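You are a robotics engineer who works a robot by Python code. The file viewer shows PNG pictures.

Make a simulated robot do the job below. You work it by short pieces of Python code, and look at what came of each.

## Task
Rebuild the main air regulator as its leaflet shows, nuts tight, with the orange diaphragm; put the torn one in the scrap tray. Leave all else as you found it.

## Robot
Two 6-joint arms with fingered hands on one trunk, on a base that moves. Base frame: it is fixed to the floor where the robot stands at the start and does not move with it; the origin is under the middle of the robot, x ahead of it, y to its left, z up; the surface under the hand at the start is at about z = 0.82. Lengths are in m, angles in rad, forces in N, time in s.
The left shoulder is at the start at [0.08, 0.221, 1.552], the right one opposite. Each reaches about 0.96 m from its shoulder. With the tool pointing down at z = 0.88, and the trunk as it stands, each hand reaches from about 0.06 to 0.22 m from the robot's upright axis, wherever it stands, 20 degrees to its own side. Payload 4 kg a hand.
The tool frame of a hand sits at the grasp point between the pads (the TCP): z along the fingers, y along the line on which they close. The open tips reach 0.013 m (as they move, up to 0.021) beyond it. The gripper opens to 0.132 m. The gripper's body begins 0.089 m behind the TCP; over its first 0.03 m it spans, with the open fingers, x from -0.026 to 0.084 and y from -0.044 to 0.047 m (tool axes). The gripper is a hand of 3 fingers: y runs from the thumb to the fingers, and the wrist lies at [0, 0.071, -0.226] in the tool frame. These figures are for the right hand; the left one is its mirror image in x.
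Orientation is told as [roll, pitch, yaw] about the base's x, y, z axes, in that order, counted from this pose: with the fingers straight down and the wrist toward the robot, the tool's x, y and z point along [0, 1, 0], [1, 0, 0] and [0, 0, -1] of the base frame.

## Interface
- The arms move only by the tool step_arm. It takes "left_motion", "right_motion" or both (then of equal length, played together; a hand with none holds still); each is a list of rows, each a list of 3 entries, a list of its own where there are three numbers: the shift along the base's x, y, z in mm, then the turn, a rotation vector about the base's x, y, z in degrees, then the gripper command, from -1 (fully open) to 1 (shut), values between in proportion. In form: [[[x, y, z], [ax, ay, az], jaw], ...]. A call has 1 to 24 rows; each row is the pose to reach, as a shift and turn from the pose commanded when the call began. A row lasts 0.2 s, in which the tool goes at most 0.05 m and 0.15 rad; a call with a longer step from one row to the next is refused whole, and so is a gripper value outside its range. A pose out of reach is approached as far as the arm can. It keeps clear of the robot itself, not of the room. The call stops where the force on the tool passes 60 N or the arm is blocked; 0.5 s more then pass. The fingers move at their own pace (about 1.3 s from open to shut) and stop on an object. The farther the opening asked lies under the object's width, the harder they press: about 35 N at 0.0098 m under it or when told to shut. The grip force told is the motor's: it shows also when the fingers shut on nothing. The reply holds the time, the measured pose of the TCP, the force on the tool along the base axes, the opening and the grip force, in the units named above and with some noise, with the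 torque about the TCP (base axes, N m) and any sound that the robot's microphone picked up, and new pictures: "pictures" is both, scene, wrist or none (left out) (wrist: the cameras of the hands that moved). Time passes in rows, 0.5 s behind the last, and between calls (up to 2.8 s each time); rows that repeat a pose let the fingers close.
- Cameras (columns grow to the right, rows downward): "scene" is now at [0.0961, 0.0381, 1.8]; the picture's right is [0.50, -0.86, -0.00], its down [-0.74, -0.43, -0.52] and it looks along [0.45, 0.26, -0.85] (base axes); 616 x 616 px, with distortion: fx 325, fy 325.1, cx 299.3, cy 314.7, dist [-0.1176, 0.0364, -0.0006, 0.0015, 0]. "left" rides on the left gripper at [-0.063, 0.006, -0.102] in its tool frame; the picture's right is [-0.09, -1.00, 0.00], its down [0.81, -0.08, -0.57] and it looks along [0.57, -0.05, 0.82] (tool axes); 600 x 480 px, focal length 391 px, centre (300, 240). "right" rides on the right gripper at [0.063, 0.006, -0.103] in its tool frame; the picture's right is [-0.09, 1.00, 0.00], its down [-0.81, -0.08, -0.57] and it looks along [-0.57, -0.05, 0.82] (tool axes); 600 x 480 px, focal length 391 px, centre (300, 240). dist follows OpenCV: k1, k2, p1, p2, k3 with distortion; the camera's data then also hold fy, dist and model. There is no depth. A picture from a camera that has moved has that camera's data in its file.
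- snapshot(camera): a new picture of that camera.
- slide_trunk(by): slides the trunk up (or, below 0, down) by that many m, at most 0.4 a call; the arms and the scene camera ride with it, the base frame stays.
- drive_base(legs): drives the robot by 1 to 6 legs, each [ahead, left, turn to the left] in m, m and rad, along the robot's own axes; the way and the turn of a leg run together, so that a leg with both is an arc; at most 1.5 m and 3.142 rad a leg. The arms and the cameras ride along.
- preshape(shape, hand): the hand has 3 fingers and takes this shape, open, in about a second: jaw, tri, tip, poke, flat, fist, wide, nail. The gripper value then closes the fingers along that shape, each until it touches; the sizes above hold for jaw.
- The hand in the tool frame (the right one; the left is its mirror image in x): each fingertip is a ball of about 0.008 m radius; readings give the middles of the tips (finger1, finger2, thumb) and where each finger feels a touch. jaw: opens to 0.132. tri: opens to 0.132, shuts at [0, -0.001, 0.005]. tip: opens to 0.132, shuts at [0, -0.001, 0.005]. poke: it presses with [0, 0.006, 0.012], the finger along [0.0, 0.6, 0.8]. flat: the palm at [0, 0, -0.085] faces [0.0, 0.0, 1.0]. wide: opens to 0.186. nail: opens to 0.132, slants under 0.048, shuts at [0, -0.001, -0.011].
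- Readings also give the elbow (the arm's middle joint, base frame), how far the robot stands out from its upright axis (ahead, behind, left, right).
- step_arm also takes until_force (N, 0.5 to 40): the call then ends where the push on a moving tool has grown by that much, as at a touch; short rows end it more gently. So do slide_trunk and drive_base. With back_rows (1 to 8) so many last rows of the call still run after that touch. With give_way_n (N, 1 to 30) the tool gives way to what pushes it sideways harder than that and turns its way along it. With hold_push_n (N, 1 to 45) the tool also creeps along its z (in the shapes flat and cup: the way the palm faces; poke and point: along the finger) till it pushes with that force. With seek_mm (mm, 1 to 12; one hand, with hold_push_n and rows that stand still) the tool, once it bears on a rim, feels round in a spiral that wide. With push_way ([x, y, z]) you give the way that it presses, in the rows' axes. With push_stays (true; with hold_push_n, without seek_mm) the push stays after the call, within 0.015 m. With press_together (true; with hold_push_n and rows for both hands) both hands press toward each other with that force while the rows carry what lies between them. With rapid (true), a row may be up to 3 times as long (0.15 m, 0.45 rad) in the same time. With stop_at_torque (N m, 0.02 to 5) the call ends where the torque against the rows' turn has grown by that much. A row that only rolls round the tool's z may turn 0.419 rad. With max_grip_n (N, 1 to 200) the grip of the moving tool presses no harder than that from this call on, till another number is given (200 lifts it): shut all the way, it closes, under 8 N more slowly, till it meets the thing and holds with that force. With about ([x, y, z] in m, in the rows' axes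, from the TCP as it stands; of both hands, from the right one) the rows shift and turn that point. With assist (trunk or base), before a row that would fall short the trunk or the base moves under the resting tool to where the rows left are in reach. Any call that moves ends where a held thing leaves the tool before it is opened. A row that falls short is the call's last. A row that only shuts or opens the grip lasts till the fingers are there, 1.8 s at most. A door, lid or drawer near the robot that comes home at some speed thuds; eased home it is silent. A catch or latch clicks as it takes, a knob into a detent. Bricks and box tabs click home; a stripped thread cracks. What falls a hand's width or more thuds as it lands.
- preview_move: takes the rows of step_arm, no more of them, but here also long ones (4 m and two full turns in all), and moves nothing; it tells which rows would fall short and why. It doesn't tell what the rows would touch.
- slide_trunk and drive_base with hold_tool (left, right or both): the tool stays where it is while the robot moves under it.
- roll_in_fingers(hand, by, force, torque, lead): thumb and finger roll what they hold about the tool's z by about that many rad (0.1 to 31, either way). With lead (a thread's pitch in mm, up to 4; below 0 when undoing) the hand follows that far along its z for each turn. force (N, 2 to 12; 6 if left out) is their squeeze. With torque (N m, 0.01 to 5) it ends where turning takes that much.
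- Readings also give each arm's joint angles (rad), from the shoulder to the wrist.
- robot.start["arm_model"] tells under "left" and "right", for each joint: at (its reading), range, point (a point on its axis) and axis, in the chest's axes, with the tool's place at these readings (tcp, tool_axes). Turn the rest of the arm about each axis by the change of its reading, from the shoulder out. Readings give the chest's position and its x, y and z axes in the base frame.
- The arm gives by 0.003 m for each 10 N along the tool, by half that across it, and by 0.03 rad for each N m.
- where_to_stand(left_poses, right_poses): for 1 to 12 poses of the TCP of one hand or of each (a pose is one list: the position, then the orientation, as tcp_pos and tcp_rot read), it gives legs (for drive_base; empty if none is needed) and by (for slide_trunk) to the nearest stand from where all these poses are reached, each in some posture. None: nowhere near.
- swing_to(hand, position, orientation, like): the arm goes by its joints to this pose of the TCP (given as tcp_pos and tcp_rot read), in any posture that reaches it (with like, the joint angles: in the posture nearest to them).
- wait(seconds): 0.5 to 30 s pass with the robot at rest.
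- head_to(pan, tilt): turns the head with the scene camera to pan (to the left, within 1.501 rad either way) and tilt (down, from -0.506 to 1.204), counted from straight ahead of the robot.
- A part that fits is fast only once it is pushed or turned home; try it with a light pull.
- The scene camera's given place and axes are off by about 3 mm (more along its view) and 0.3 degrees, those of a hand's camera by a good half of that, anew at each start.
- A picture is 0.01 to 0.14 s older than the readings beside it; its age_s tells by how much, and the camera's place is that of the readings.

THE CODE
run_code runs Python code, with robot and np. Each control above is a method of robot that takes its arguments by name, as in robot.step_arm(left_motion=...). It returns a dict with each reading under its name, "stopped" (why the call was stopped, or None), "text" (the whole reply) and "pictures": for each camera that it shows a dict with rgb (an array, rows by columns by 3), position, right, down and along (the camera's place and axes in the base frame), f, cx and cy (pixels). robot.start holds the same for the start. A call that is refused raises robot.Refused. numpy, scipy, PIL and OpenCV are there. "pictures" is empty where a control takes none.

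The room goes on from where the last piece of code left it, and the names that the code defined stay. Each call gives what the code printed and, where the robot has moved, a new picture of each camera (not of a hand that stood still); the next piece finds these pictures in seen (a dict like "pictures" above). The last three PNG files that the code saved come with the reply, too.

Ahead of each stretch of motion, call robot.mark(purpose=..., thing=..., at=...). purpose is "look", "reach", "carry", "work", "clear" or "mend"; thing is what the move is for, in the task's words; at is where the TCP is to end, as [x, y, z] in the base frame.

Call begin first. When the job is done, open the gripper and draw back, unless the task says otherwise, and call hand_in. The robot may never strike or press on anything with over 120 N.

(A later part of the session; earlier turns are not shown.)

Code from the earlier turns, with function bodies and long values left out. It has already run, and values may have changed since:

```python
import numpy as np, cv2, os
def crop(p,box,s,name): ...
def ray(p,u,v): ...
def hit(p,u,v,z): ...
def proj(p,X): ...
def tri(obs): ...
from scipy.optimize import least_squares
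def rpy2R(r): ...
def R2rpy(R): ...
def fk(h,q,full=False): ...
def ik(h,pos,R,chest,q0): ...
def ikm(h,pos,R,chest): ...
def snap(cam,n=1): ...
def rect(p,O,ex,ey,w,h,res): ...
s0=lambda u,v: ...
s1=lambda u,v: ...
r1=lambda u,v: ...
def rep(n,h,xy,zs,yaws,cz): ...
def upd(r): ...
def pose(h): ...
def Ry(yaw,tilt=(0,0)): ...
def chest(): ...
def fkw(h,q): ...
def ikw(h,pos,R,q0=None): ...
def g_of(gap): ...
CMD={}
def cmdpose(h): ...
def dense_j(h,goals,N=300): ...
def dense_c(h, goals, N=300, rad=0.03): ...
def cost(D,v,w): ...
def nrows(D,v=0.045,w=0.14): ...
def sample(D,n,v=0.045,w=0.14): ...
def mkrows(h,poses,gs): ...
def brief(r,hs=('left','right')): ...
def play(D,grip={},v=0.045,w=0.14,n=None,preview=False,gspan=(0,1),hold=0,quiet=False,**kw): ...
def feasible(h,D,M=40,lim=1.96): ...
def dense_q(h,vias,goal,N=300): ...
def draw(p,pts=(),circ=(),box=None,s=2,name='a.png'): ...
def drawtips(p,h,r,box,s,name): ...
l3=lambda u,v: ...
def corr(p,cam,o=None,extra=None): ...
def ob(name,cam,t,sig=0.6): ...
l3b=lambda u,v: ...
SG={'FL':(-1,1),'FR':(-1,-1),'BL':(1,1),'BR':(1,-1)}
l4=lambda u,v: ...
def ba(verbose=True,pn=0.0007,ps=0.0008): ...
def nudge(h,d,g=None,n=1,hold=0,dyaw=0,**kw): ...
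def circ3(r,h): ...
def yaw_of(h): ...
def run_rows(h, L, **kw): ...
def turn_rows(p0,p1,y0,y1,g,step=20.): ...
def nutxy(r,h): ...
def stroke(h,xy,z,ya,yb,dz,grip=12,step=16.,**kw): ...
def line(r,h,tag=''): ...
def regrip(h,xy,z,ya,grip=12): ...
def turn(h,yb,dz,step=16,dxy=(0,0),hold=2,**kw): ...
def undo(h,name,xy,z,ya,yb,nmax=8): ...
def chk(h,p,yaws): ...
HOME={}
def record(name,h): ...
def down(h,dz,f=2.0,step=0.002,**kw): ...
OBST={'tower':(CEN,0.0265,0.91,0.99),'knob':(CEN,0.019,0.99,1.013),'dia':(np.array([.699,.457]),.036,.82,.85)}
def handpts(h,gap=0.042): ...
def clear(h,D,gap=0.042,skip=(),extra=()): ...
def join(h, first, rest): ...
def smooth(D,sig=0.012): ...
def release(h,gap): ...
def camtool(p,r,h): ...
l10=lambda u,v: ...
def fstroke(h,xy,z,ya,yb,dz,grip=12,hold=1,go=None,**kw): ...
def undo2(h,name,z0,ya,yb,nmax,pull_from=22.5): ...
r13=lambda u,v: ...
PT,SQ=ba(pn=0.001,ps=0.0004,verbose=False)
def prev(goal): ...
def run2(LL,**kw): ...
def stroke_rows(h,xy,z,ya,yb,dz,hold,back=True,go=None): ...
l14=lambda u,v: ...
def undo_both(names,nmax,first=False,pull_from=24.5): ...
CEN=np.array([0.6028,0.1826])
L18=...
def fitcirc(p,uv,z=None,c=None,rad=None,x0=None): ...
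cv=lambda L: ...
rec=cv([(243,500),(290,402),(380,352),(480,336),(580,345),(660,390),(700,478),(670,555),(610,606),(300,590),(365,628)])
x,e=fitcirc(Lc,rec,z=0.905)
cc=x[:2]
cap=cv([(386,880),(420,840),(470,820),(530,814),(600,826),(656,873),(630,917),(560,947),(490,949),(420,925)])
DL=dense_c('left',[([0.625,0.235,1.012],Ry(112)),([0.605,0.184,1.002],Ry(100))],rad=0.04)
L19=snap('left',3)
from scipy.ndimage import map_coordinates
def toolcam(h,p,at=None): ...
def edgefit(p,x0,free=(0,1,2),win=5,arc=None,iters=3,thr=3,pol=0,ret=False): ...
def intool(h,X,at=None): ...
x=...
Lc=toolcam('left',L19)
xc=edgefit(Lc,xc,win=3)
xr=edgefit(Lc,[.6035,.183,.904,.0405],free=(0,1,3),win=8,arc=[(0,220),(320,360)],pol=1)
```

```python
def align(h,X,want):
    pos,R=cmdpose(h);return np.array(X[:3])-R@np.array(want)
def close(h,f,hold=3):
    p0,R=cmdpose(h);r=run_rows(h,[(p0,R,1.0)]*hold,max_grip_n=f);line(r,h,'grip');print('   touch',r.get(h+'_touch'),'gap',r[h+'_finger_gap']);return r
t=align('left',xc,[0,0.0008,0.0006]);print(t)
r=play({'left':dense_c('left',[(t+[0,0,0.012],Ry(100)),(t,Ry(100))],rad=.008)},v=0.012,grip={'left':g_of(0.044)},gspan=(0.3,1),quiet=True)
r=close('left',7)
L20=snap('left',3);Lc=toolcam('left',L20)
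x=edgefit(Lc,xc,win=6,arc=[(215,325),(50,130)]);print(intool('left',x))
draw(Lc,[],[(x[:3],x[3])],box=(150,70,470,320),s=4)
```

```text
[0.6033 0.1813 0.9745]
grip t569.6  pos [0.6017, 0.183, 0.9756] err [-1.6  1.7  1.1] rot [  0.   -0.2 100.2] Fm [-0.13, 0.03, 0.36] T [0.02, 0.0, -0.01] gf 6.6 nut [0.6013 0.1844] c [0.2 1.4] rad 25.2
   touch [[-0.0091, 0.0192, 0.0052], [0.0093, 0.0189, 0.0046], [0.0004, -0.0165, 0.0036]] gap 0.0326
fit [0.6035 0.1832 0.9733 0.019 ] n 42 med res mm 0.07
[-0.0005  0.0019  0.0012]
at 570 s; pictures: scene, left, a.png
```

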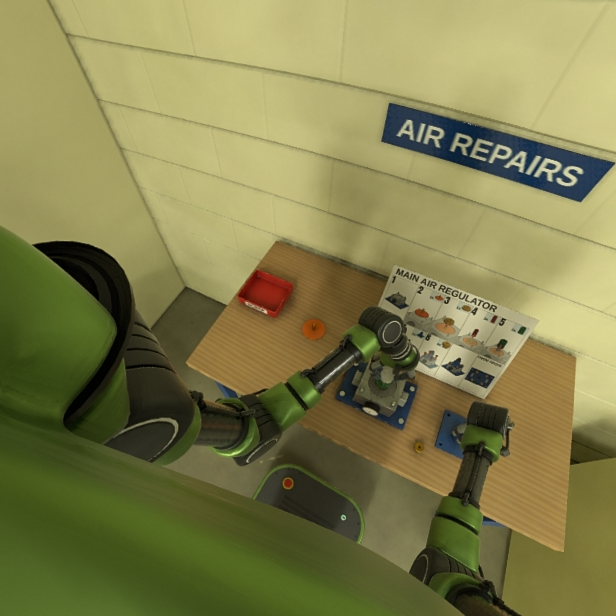

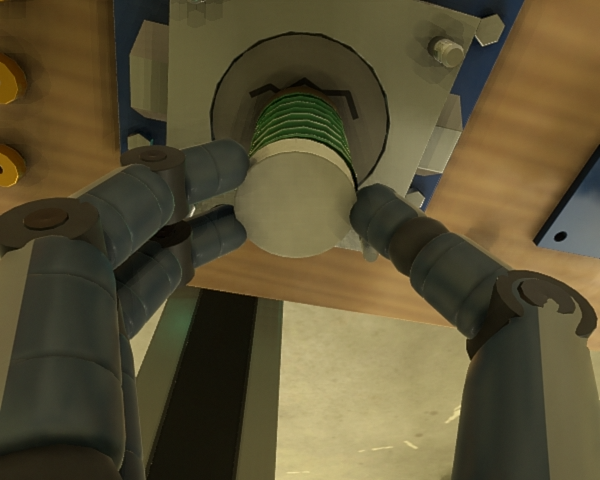

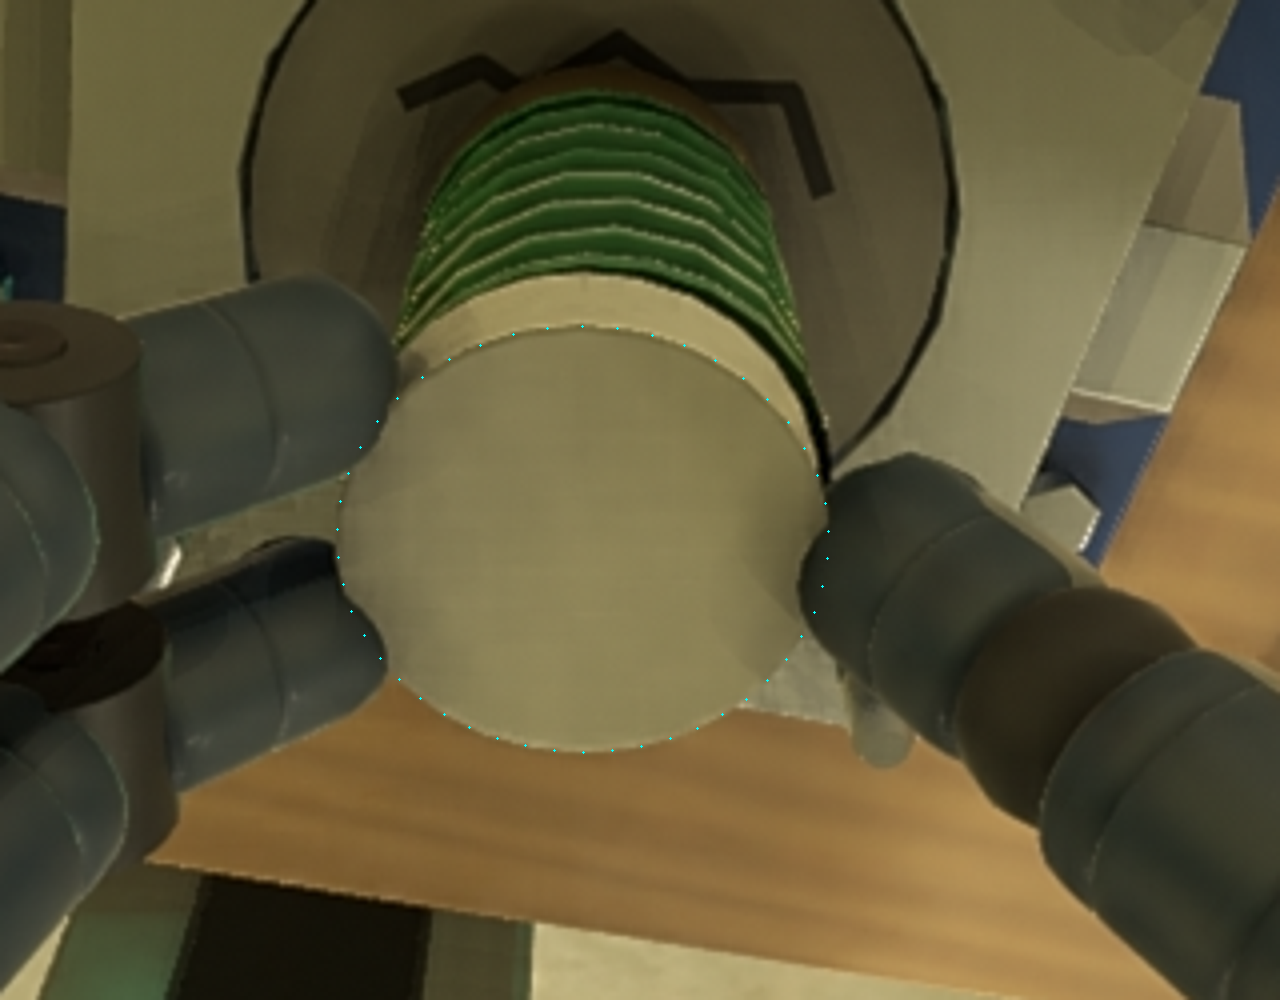

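```python
record('cap_home','left');HOME['cap_home']['x']=intool('left',x)
robot.mark(purpose="carry",thing="spring cap",at=[0.615,0.46,0.835])
p0,R=cmdpose('left')
r=run_rows('left',[(p0+[0,0,z],R,1.0) for z in (.003,.008,.015,.024,.032)]);brief(r,['left'])
L21=snap('left',3);crop(L21,(150,20,470,300),4,'a.png')
S21=snap('scene',4);crop(S21,(340,330,440,430),9,'b.png')
```

```text
t 571.1 stopped None chest z 1.5518 left_touch: [[-0.0089, 0.019, 0.0046], [0.0096, 0.0189, 0.0052], [-0.0004, -0.0167, 0.0038]] right_touch: [[0.009, 0.0254, 0.0051], [-0.0091, 0.0277, 0.0052], [0.0001, -0.0239, 0.0032]] left joints allow a turn about the tool's z of: [0.873, -0.698]
  left pos [0.6037, 0.1834, 1.0077] rot [  0.   -0.1 100.3] F [0.3, -1.0, -0.6] T [0.0, -0.02, 0.0] gap 0.0323 gf 7.5 
    tips [[-0.0125, 0.0233, 0.0052], [0.0119, 0.0238, 0.0059], [0.0002, -0.0238, 0.004]] q [-0.382, 0.129, 0.0, 1.696, 0.581, -1.431, 2.166]
at 571 s; pictures: scene, left, a.png, b.png
```

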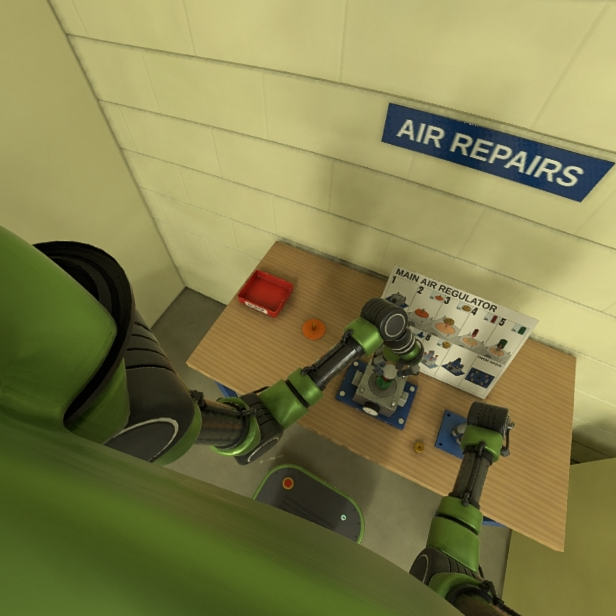

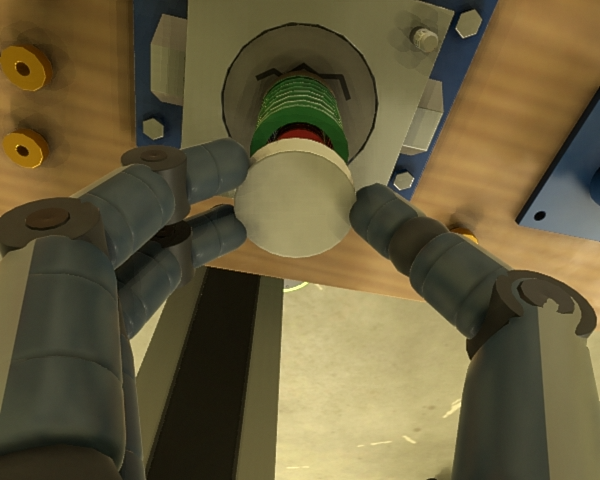

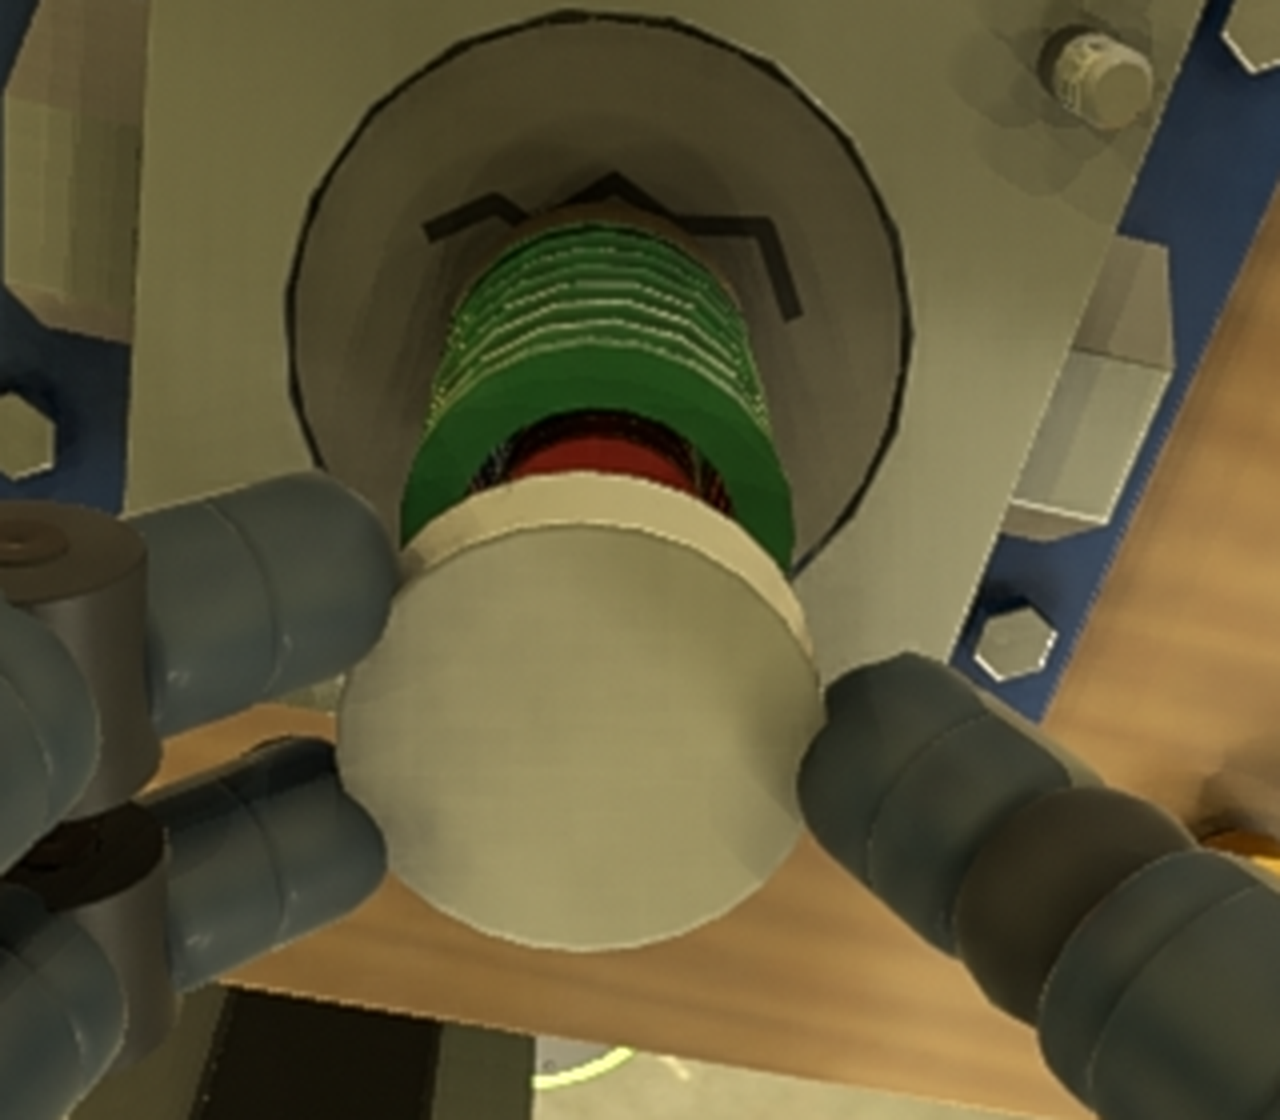

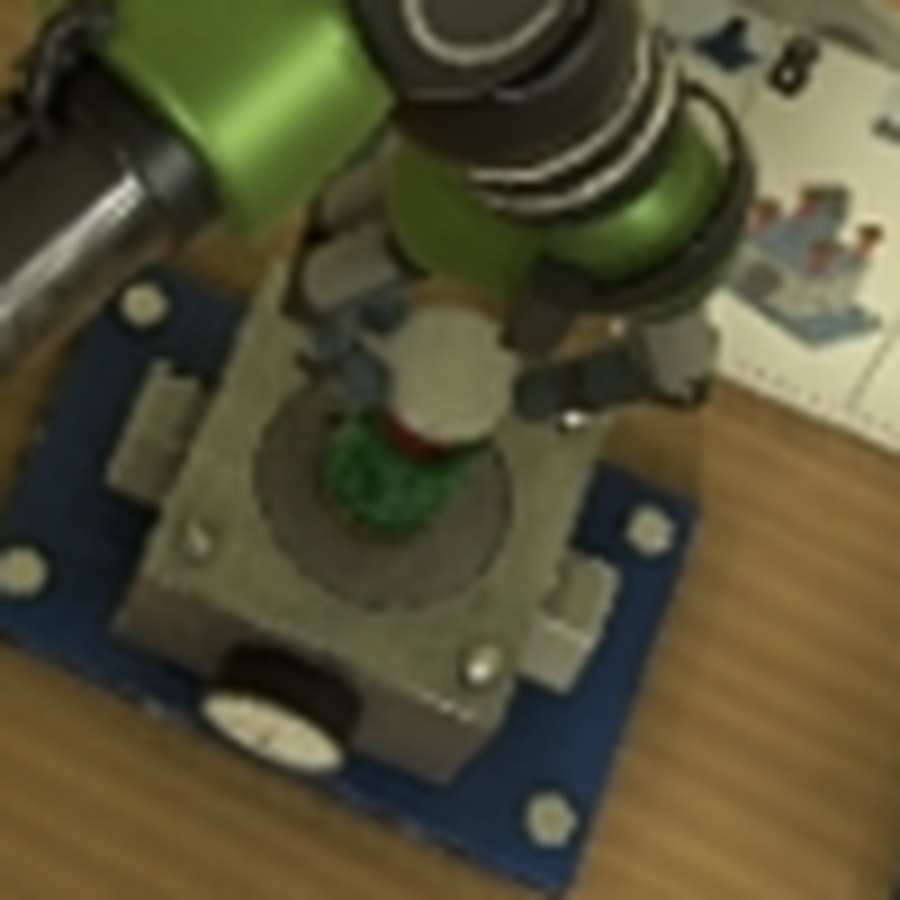

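```python
OBST['stack']=(CEN,.019,.905,.964);OBST['dia']=(np.array([.701,.46]),.04,.82,.824);OBST['stem']=(np.array([.701,.46]),.005,.82,.856)
DL=dense_c('left',[([0.605,0.27,1.006],Ry(100)),([0.615,0.45,0.93],Ry(100)),([0.615,0.46,0.885],Ry(100)),([0.615,0.46,0.85],Ry(100))],rad=0.05);clear('left',DL,gap=.035)
r=play({'left':DL},v=0.035,quiet=True)
r=down('left',-0.021,f=1.5,step=0.0015)
L22=snap('left',3);Lc=toolcam('left',L22);x=edgefit(Lc,np.r_[cmdpose('left')[0]+Ry(100)@HOME['cap_home']['x'],.019],win=6,arc=[(215,325),(50,130)]);print(intool('left',x))
draw(Lc,[],[(x[:3],x[3])],box=(150,70,470,320),s=4)
```

```text
clearance {'table': (0.018, 0.99), 'stack': (0.029, 0.0)}
t 577.2 stopped stopped in row 10 (left hand): the force on the tool changed by as much as was asked; the commanded pose now lies on the row's line, as far along as the tool got chest z 1.5518 left_touch: [[-0.0097, 0.0185, 0.0047], [0.0088, 0.0178, 0.0047], [-0.0003, -0.0182, 0.0043]] right_touch: [[0.0089, 0.0261, 0.0048], [-0.0093, 0.0264, 0.0054], [0.0007, -0.0244, 0.0033]] left joints allow a turn about the tool's z of: [4.712, -1.396] stopped in row 10 (left hand): the force on the tool changed by as much as was asked; the commanded pose now lies on the row's line, as far along as the tool got
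  left pos [0.614, 0.4618, 0.8404] rot [  0.   -0.1 100.2] F [0.3, -0.4, 0.1] T [-0.02, 0.0, 0.01] gap 0.0317 gf 6.9 
    tips [[-0.0121, 0.0242, 0.0047], [0.0119, 0.0238, 0.0059], [-0.0003, -0.0251, 0.0046]] q [0.284, 0.176, 0.0, 1.141, 0.7, -1.443, 1.326]
fit [0.6135 0.4633 0.8379 0.019 ] n 44 med res mm 0.07
[0.0003 0.0015 0.0025]
at 577 s; pictures: scene, left, a.png
```

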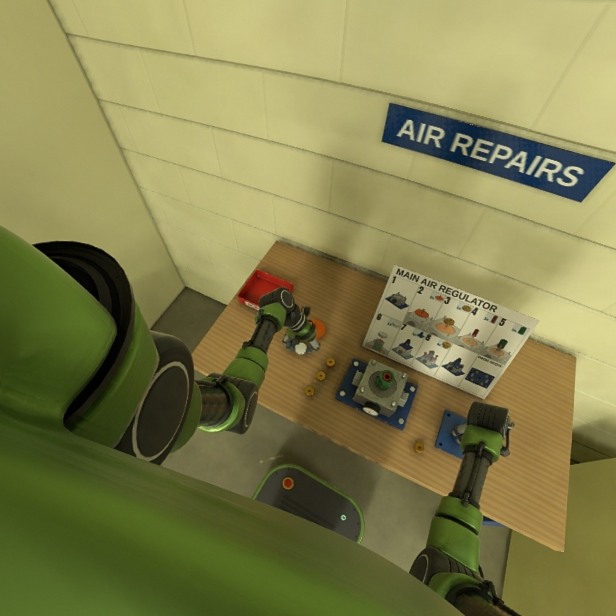

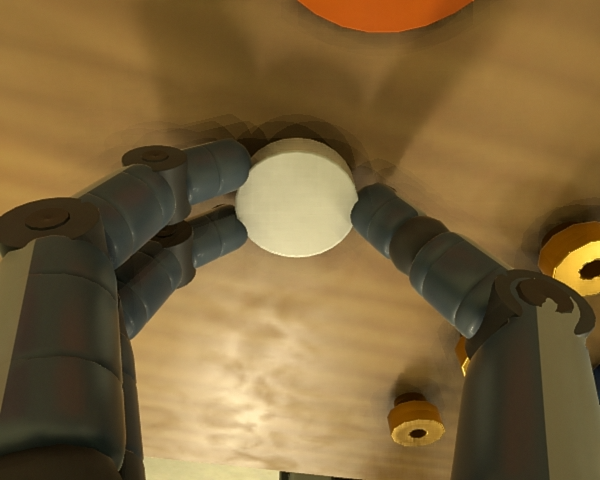

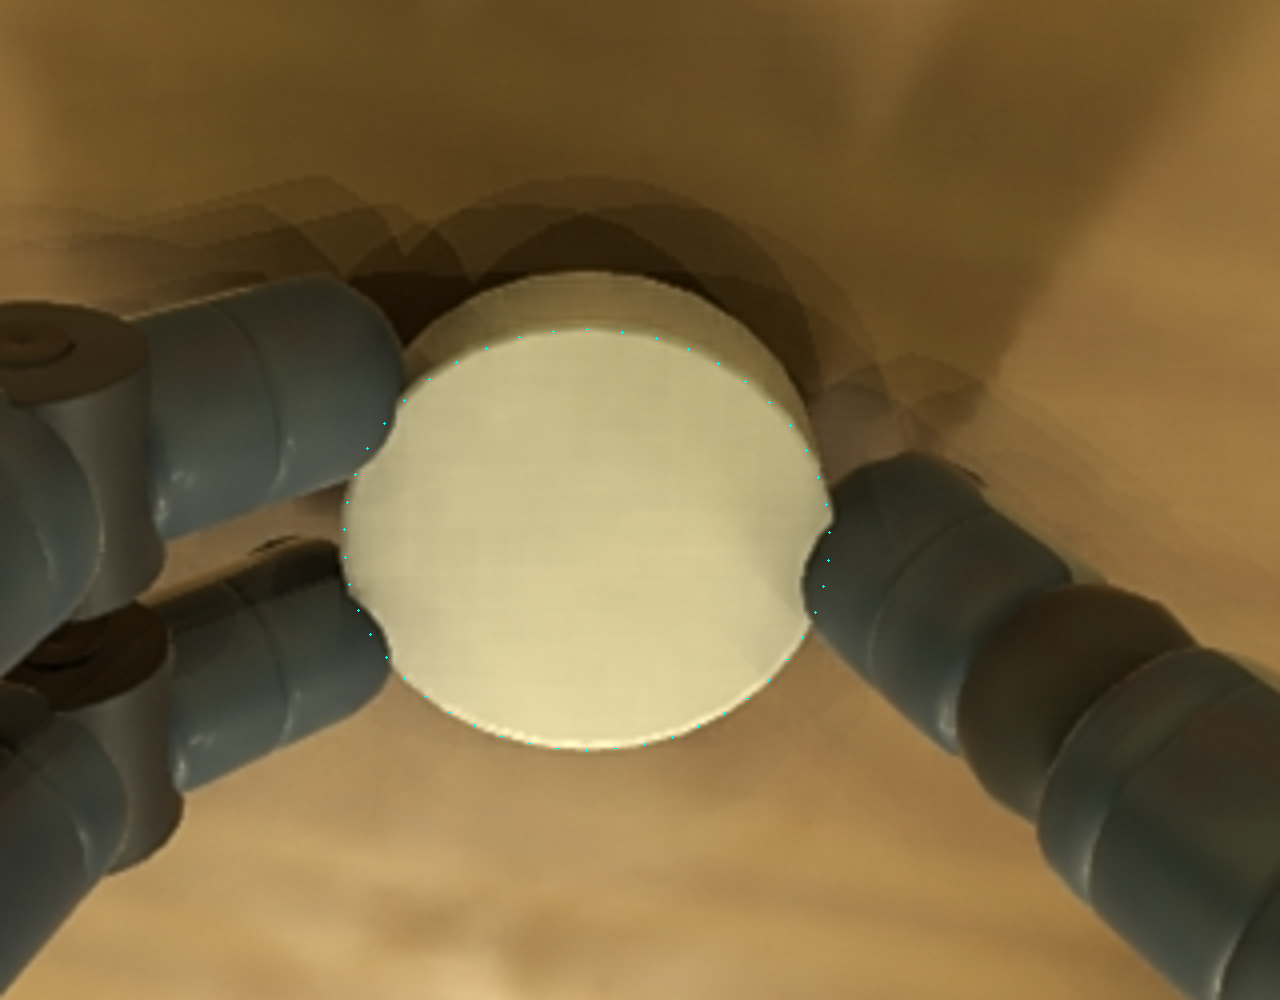

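```python
r=nudge('left',[0,0,-0.0007],hold=3)
```

```text
t 578.0 stopped None chest z 1.5519 left_mean force: [0.13, 0.87, 1.57] left_touch: [[-0.0098, 0.0182, 0.0047], [0.0091, 0.018, 0.005], [-0.0003, -0.0183, 0.0038]] right_mean force: [-0.17, -0.12, -3.93] right_touch: [[0.0098, 0.026, 0.0059], [-0.0092, 0.0272, 0.0042], [0.0, -0.0239, 0.0023]] left joints allow a turn about the tool's z of: [4.712, -1.396]
  left pos [0.614, 0.4615, 0.8402] rot [  0.   -0.1 100.3] F [-0.3, 0.9, 2.3] T [0.02, -0.02, -0.01] gap 0.0317 gf 7.0 
    tips [[-0.0121, 0.0242, 0.0047], [0.0119, 0.0238, 0.0059], [-0.0003, -0.0251, 0.0046]] q [0.284, 0.176, 0.0, 1.14, 0.7, -1.442, 1.326]
at 578 s; pictures: scene
```

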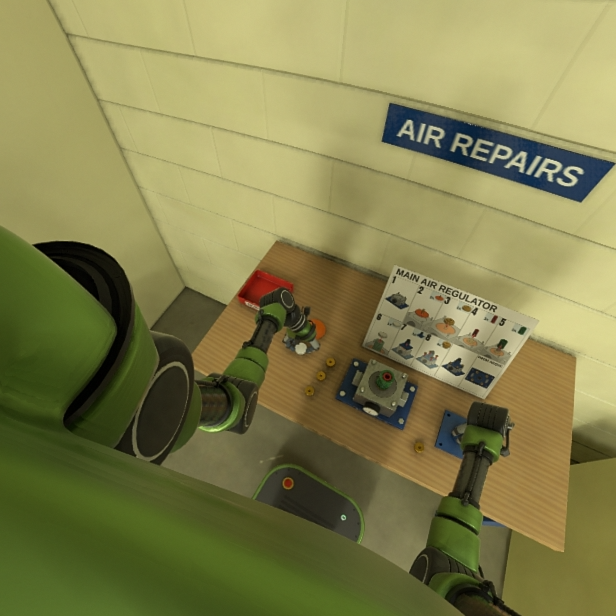

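```python
p0,R=cmdpose('left');p1=p0+[0,0.0002,0.0005]
robot.mark(purpose="clear",thing="spring cap",at=(p0+[0,0,0.03]).round(4).tolist())
r=run_rows('left',[(p1,R,1.0),(p1,R,1.0),(p1,R,g_of(0.047))]);record('cap_tab','left')
Lc=toolcam('left',HOME['cap_tab']['pic']);x=edgefit(Lc,x,win=6,arc=[(180,360),(50,130)]);print(intool('left',x))
draw(Lc,[],[(x[:3],x[3])],box=(150,70,470,320),s=4)
```

```text
fit [0.6135 0.4633 0.8393 0.019 ] n 64 med res mm 0.09
[0.0002 0.0017 0.0014]
at 580 s; pictures: scene, left, a.png
```

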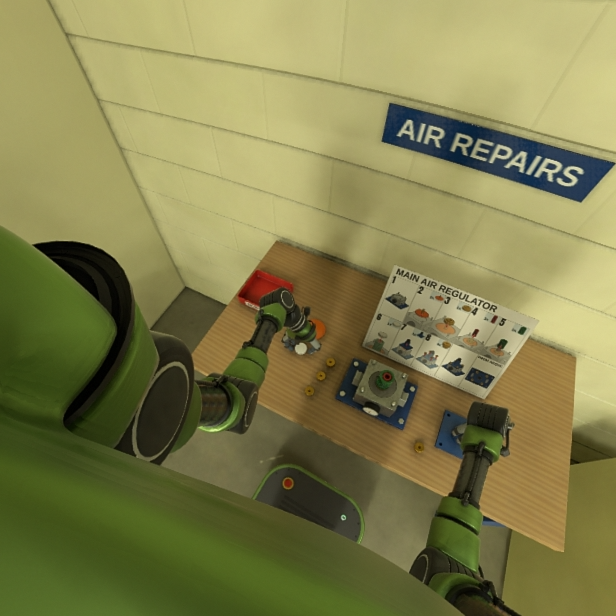

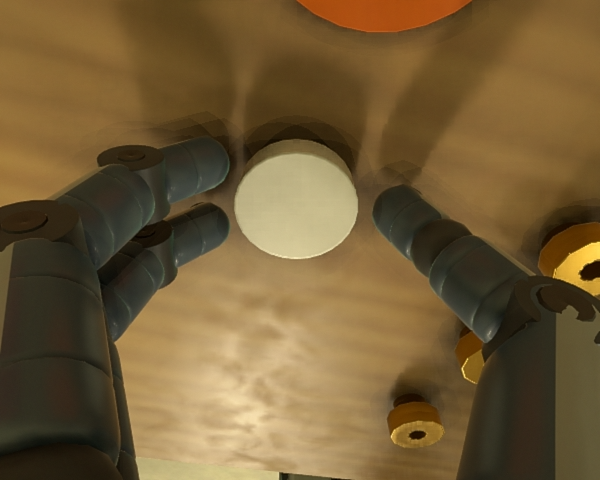

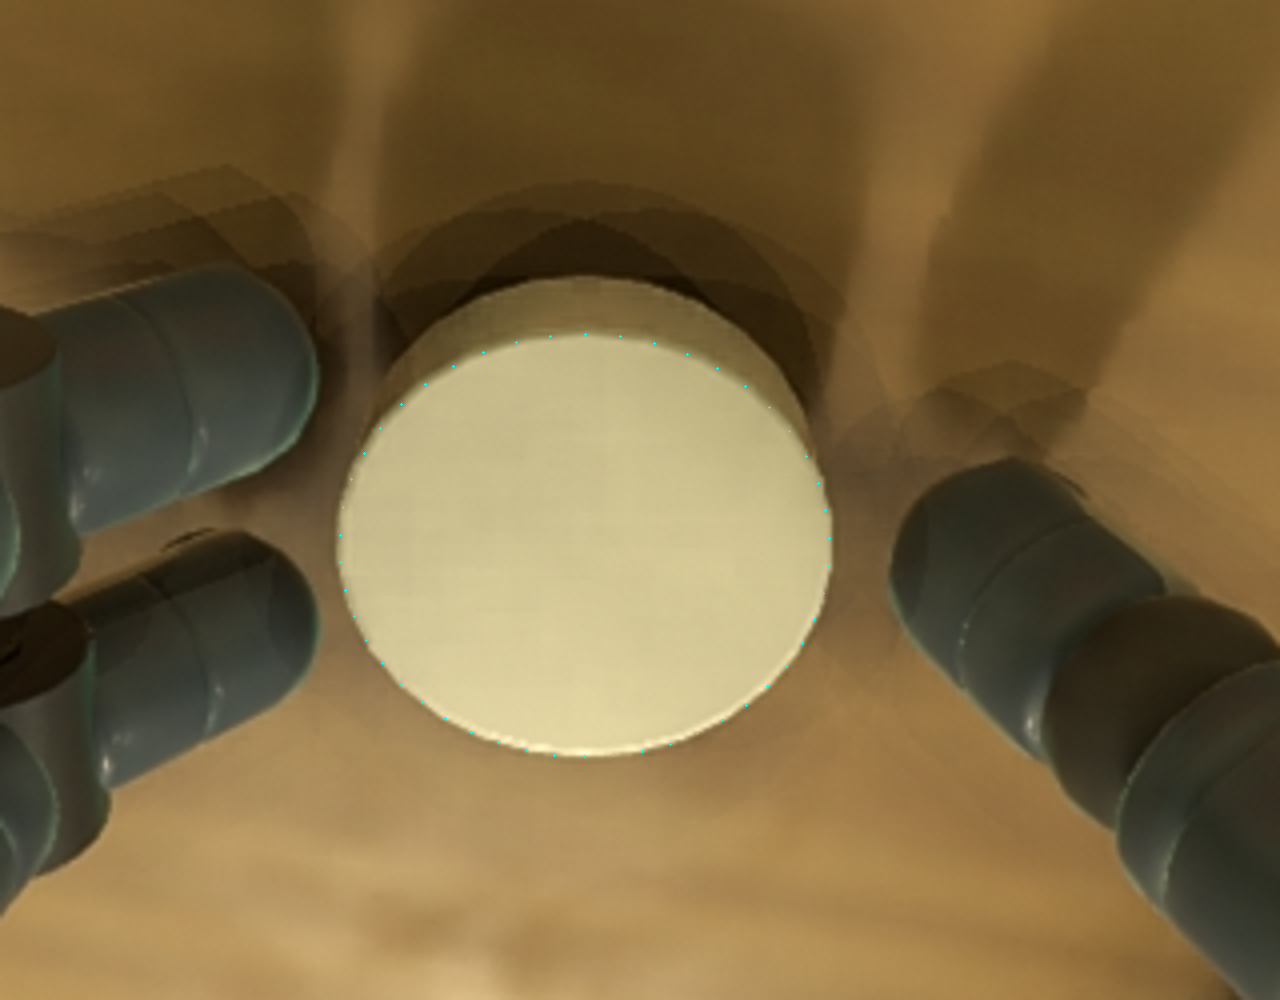

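```python
HOME['cap_tab']['x']=intool('left',x);OBST['cap']=(x[:2],.019,.82,.84)
def up_over(h,target,yaw,ztop=1.0,lift=0.04,gap=None,extra=(),**kw):
    p0,R=cmdpose(h);t=np.array(target,float);d=t[:2]-p0[:2];u=d/np.linalg.norm(d)
    W=[(p0+[0,0,lift],R),(np.r_[t[:2]-u*0.075,max(ztop,t[2])],Ry(yaw)),(t,Ry(yaw))]
    D=dense_c(h,W,rad=0.03);clear(h,D,gap=gap or .04,extra=extra)
    return play({h:D},v=0.035,grip={h:g_of(gap)} if gap else {},gspan=(0.25,0.9),**kw)
robot.mark(purpose="reach",thing="green spring",at=[0.603,0.183,0.956])
r=up_over('left',[0.6032,0.1815,0.99],100,ztop=0.995,gap=0.05)
L23=snap('left',3);Lc=toolcam('left',L23)
xg=edgefit(Lc,[.6035,.183,.963,.0187],free=(0,1,3),win=8,arc=[(0,20),(160,360)]);print(intool('left',xg))
xr=edgefit(Lc,[.6035,.183,.904,.0406],free=(0,1,2),win=8,arc=[(0,220),(320,360)],pol=1);print(intool('left',xr))
draw(Lc,[],[(xg[:3],xg[3]),(xr[:3],xr[3])],box=(190,20,420,250),s=5)
```

```text
clearance {'table': (0.007, 0.0), 'dia': (0.039, 0.0), 'stack': (0.014, 0.94), 'cap': (0.005, 0.0)}
t 583.2 stopped None chest z 1.5516 right_touch: [[0.0093, 0.0259, 0.0048], [-0.009, 0.0272, 0.0053], [-0.0003, -0.0247, 0.0034]] left joints allow a turn about the tool's z of: [1.047, -0.698]
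  left pos [0.6047, 0.182, 0.9899] rot [-0.2  0.1 99.8] F [-0.8, -0.2, -0.7] T [-0.02, -0.01, 0.03] gap 0.0485 gf 0.0 
    tips [[-0.0124, 0.0336, 0.0052], [0.0128, 0.033, 0.0042], [0.0005, -0.0341, 0.0046]] q [-0.382, 0.127, 0.0, 1.644, 0.59, -1.388, 2.126]
fit [0.6011 0.1836 0.963  0.0199] n 57 med res mm 0.08
[0.0017 0.0024 0.027 ]
fit [0.6016 0.1835 0.9058 0.0406] n 64 med res mm 0.11
[0.0012 0.0023 0.0842]
at 583 s; pictures: scene, left, a.png
```

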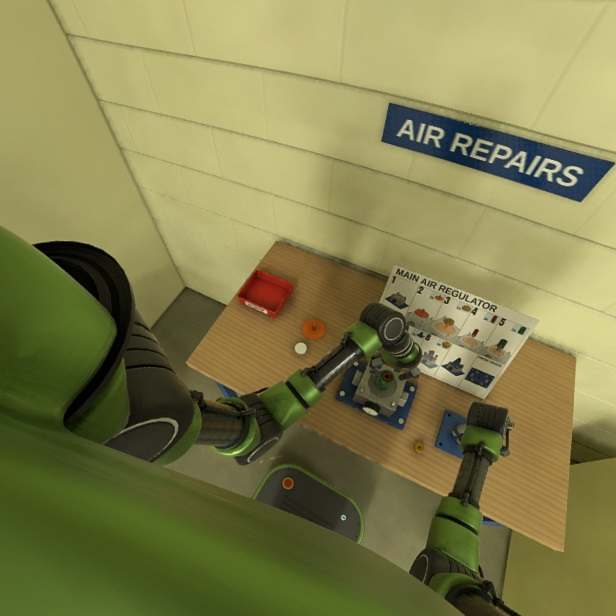

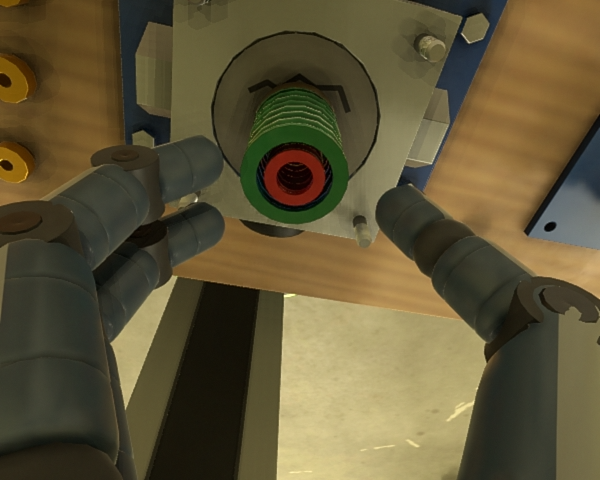

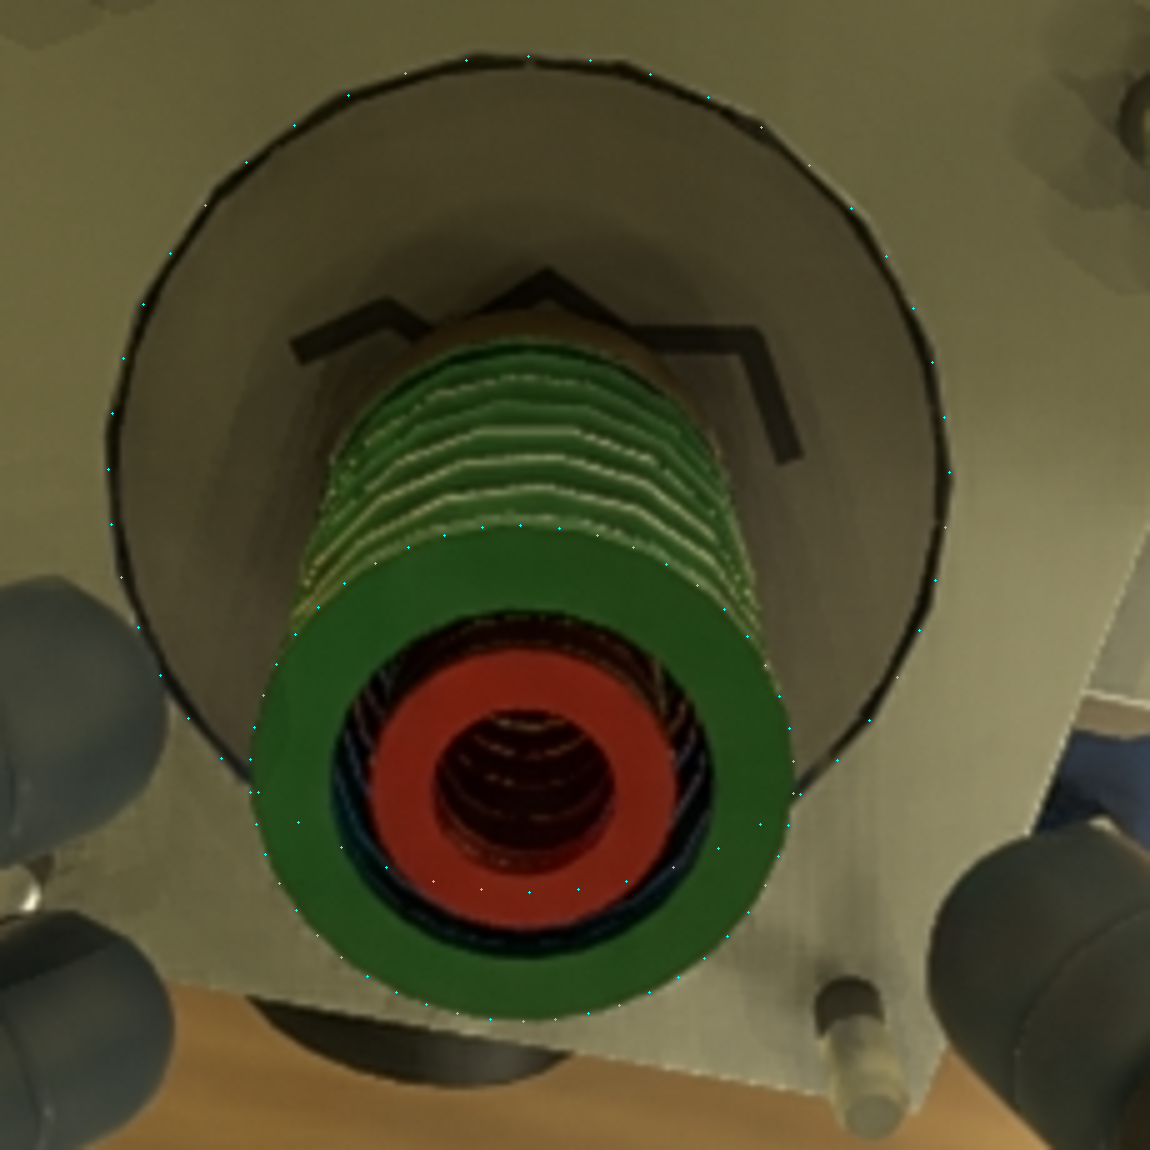

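```python
xg=edgefit(Lc,[xg[0],xg[1],.9645,.0197],free=(0,1,3),win=3,arc=[(0,20),(160,360)])
t=align('left',xg,[0,0.001,-0.008]);print(t)
r=play({'left':dense_c('left',[(t+[0,0,0.022],Ry(100)),(t,Ry(100))],rad=.008)},v=0.012,grip={'left':g_of(0.046)},gspan=(0.4,1),quiet=True)
r=close('left',10);record('green_home','left')
Lc=toolcam('left',HOME['green_home']['pic']);x=edgefit(Lc,xg,win=6,arc=[(200,340),(50,130)]);HOME['green_home']['x']=intool('left',x);print(HOME['green_home']['x'])
if np.linalg.norm(circ3(r,'left')[0]-[0,.001])<0.003:
    robot.mark(purpose="carry",thing="green spring",at=[0.55,0.55,0.862])
    p0,R=cmdpose('left')
    r=run_rows('left',[(p0+[0,0,z],R,1.0) for z in (.003,.009,.017,.026,.036,.046,.056,.064,.067)]);brief(r,['left'])
L24=snap('left',3);crop(L24,(150,20,470,300),4,'a.png')
```

```text
fit [0.6019 0.1837 0.9645 0.0197] n 56 med res mm 0.07
[0.602  0.1828 0.9565]
grip t586.0  pos [0.603, 0.1818, 0.9559] err [ 1.  -1.  -0.6] rot [-0.1 -0.1 99.8] Fm [-0.04, -0.14, 0.36] T [0.01, 0.02, 0.01] gf 9.8 nut [0.6025 0.1837] c [0.1 1.9] rad 26.4
   touch [[-0.0085, 0.0194, 0.0054], [0.009, 0.0205, 0.0055], [0.0008, -0.0173, 0.0037]] gap 0.0323
fit [0.6041 0.1857 0.9667 0.0197] n 51 med res mm 0.12
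[-0.0025  0.0026 -0.0102]
t 588.2 stopped None chest z 1.5516 left_touch: [[-0.0091, 0.0188, 0.0053], [0.0091, 0.0202, 0.0054], [0.0005, -0.0169, 0.0036]] right_touch: [[0.0084, 0.0257, 0.0049], [-0.0082, 0.0268, 0.0046], [-0.0009, -0.0258, 0.0044]] left joints allow a turn about the tool's z of: [0.873, -0.698]
  left pos [0.6019, 0.1831, 1.0218] rot [-0.1 -0.1 99.8] F [-0.1, 0.1, -1.9] T [0.02, -0.04, 0.0] gap 0.0324 gf 10.3 
    tips [[-0.0123, 0.0252, 0.0042], [0.0118, 0.0256, 0.0059], [0.0001, -0.0245, 0.0042]] q [-0.382, 0.133, 0.0, 1.733, 0.581, -1.468, 2.182]
at 588 s; pictures: scene, left, a.png
```

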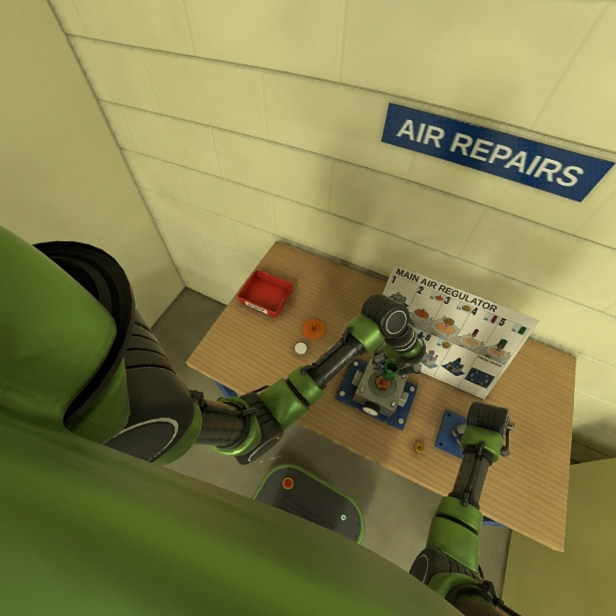

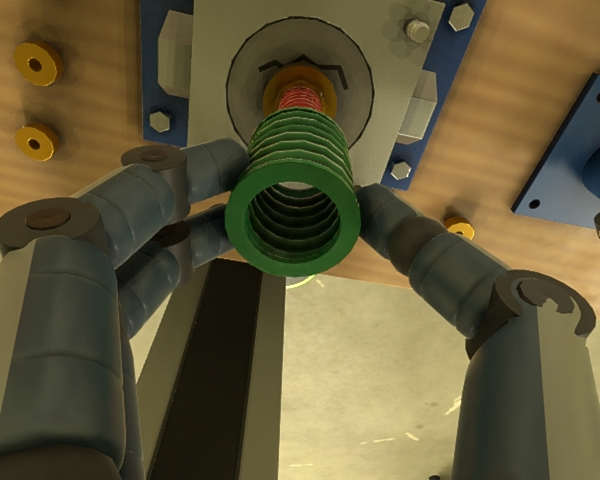

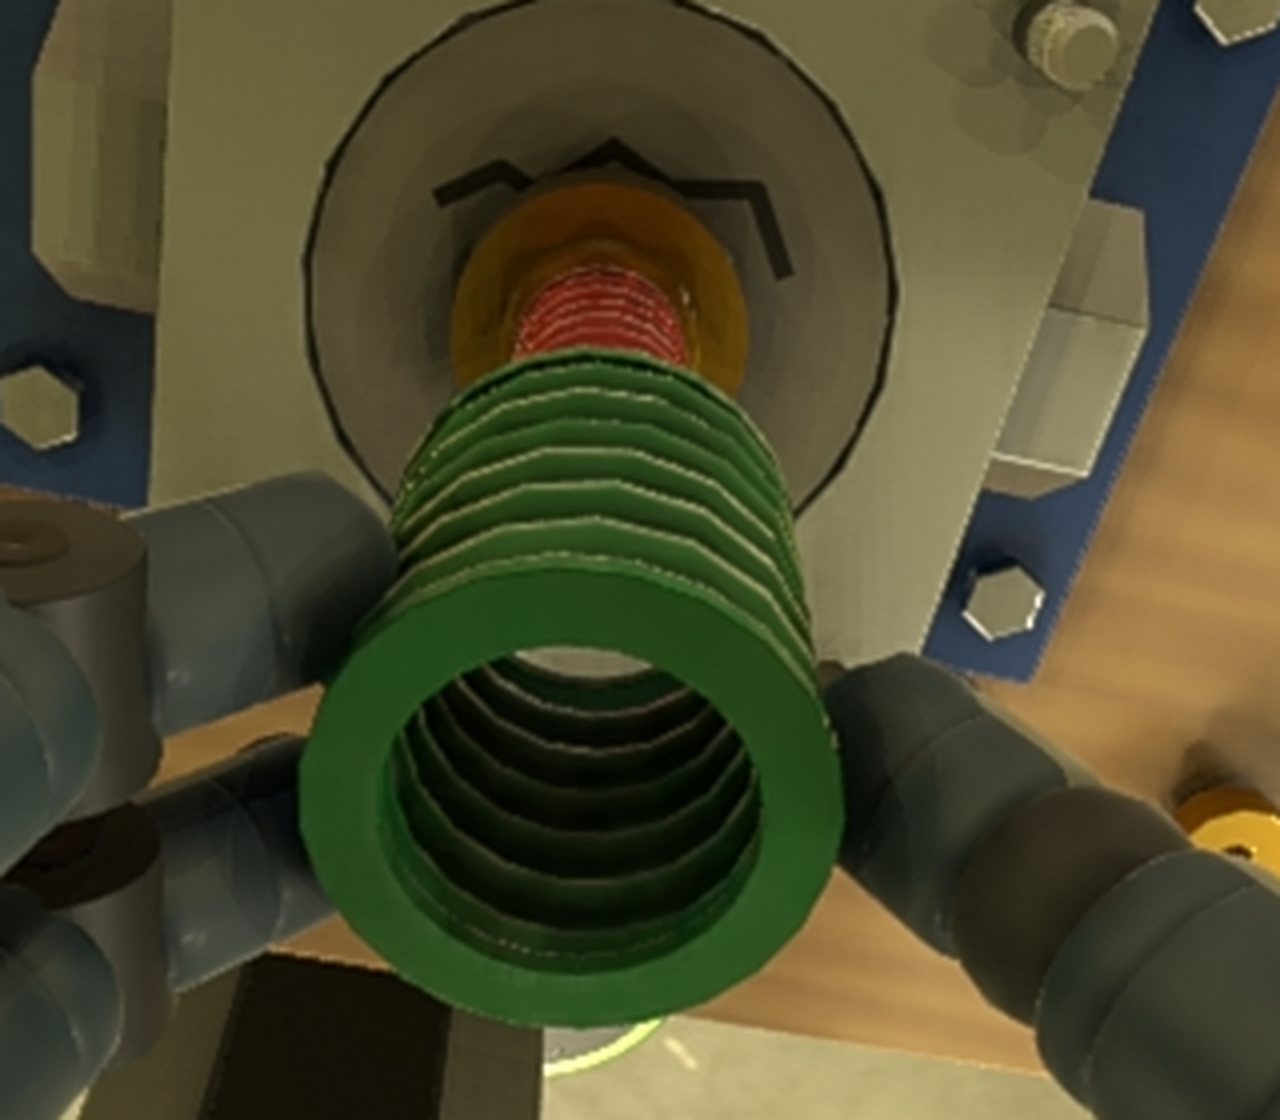

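```python
record('green_up','left');OBST['stack']=(CEN,.012,.905,.965)
def setdown(h,target,yaw,zc,via=None,ztop=None,f=1.5,depth=0.02,extra=(),gap=.035):
    p0,R=cmdpose(h);t=np.array(target,float);u=(t-p0[:2])/np.linalg.norm(t-p0[:2])
    W=[(np.r_[p0[:2]+u*0.085,p0[2]],R),(np.r_[t-0.01*u,zc+0.085],Ry(yaw)),(np.r_[t,zc+0.045],Ry(yaw)),(np.r_[t,zc+0.009],Ry(yaw))]
    D=dense_c(h,W,rad=0.05);clear(h,D,gap=gap,extra=extra)
    r=play({h:D},v=0.035,quiet=True)
    if r['stopped']: return r
    return down(h,-depth,f=f,step=0.0015)
r=setdown('left',[0.55,0.55],100,0.861,extra=[(0,0,.022,.02)])
L25=snap('left',3);crop(L25,(150,70,470,320),4,'a.png')
```

```text
clearance {'table': (0.011, 0.99), 'stack': (0.017, 0.03)}
t 594.5 stopped stopped in row 9 (left hand): the force on the tool changed by as much as was asked; the commanded pose now lies on the row's line, as far along as the tool got chest z 1.5512 left_touch: [[-0.0085, 0.0177, 0.0057], [0.0097, 0.0197, 0.0046], [0.0011, -0.0183, 0.0049]] right_touch: [[0.0082, 0.0262, 0.0044], [-0.0085, 0.0274, 0.0043], [-0.0003, -0.0246, 0.0042]] left joints allow a turn about the tool's z of: [0.873, -1.571] stopped in row 9 (left hand): the force on the tool changed by as much as was asked; the commanded pose now lies on the row's line, as far along as the tool got
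  left pos [0.5511, 0.5497, 0.8617] rot [-0.1  0.1 99.8] F [-0.6, 0.7, 0.5] T [-0.03, -0.03, -0.03] gap 0.0325 gf 9.5 
    tips [[-0.0117, 0.0229, 0.0055], [0.0124, 0.0243, 0.005], [-0.0003, -0.0248, 0.0043]] q [0.543, 0.089, 0.0, 1.316, 0.648, -1.672, 1.176]
at 595 s; pictures: scene, left, a.png
```

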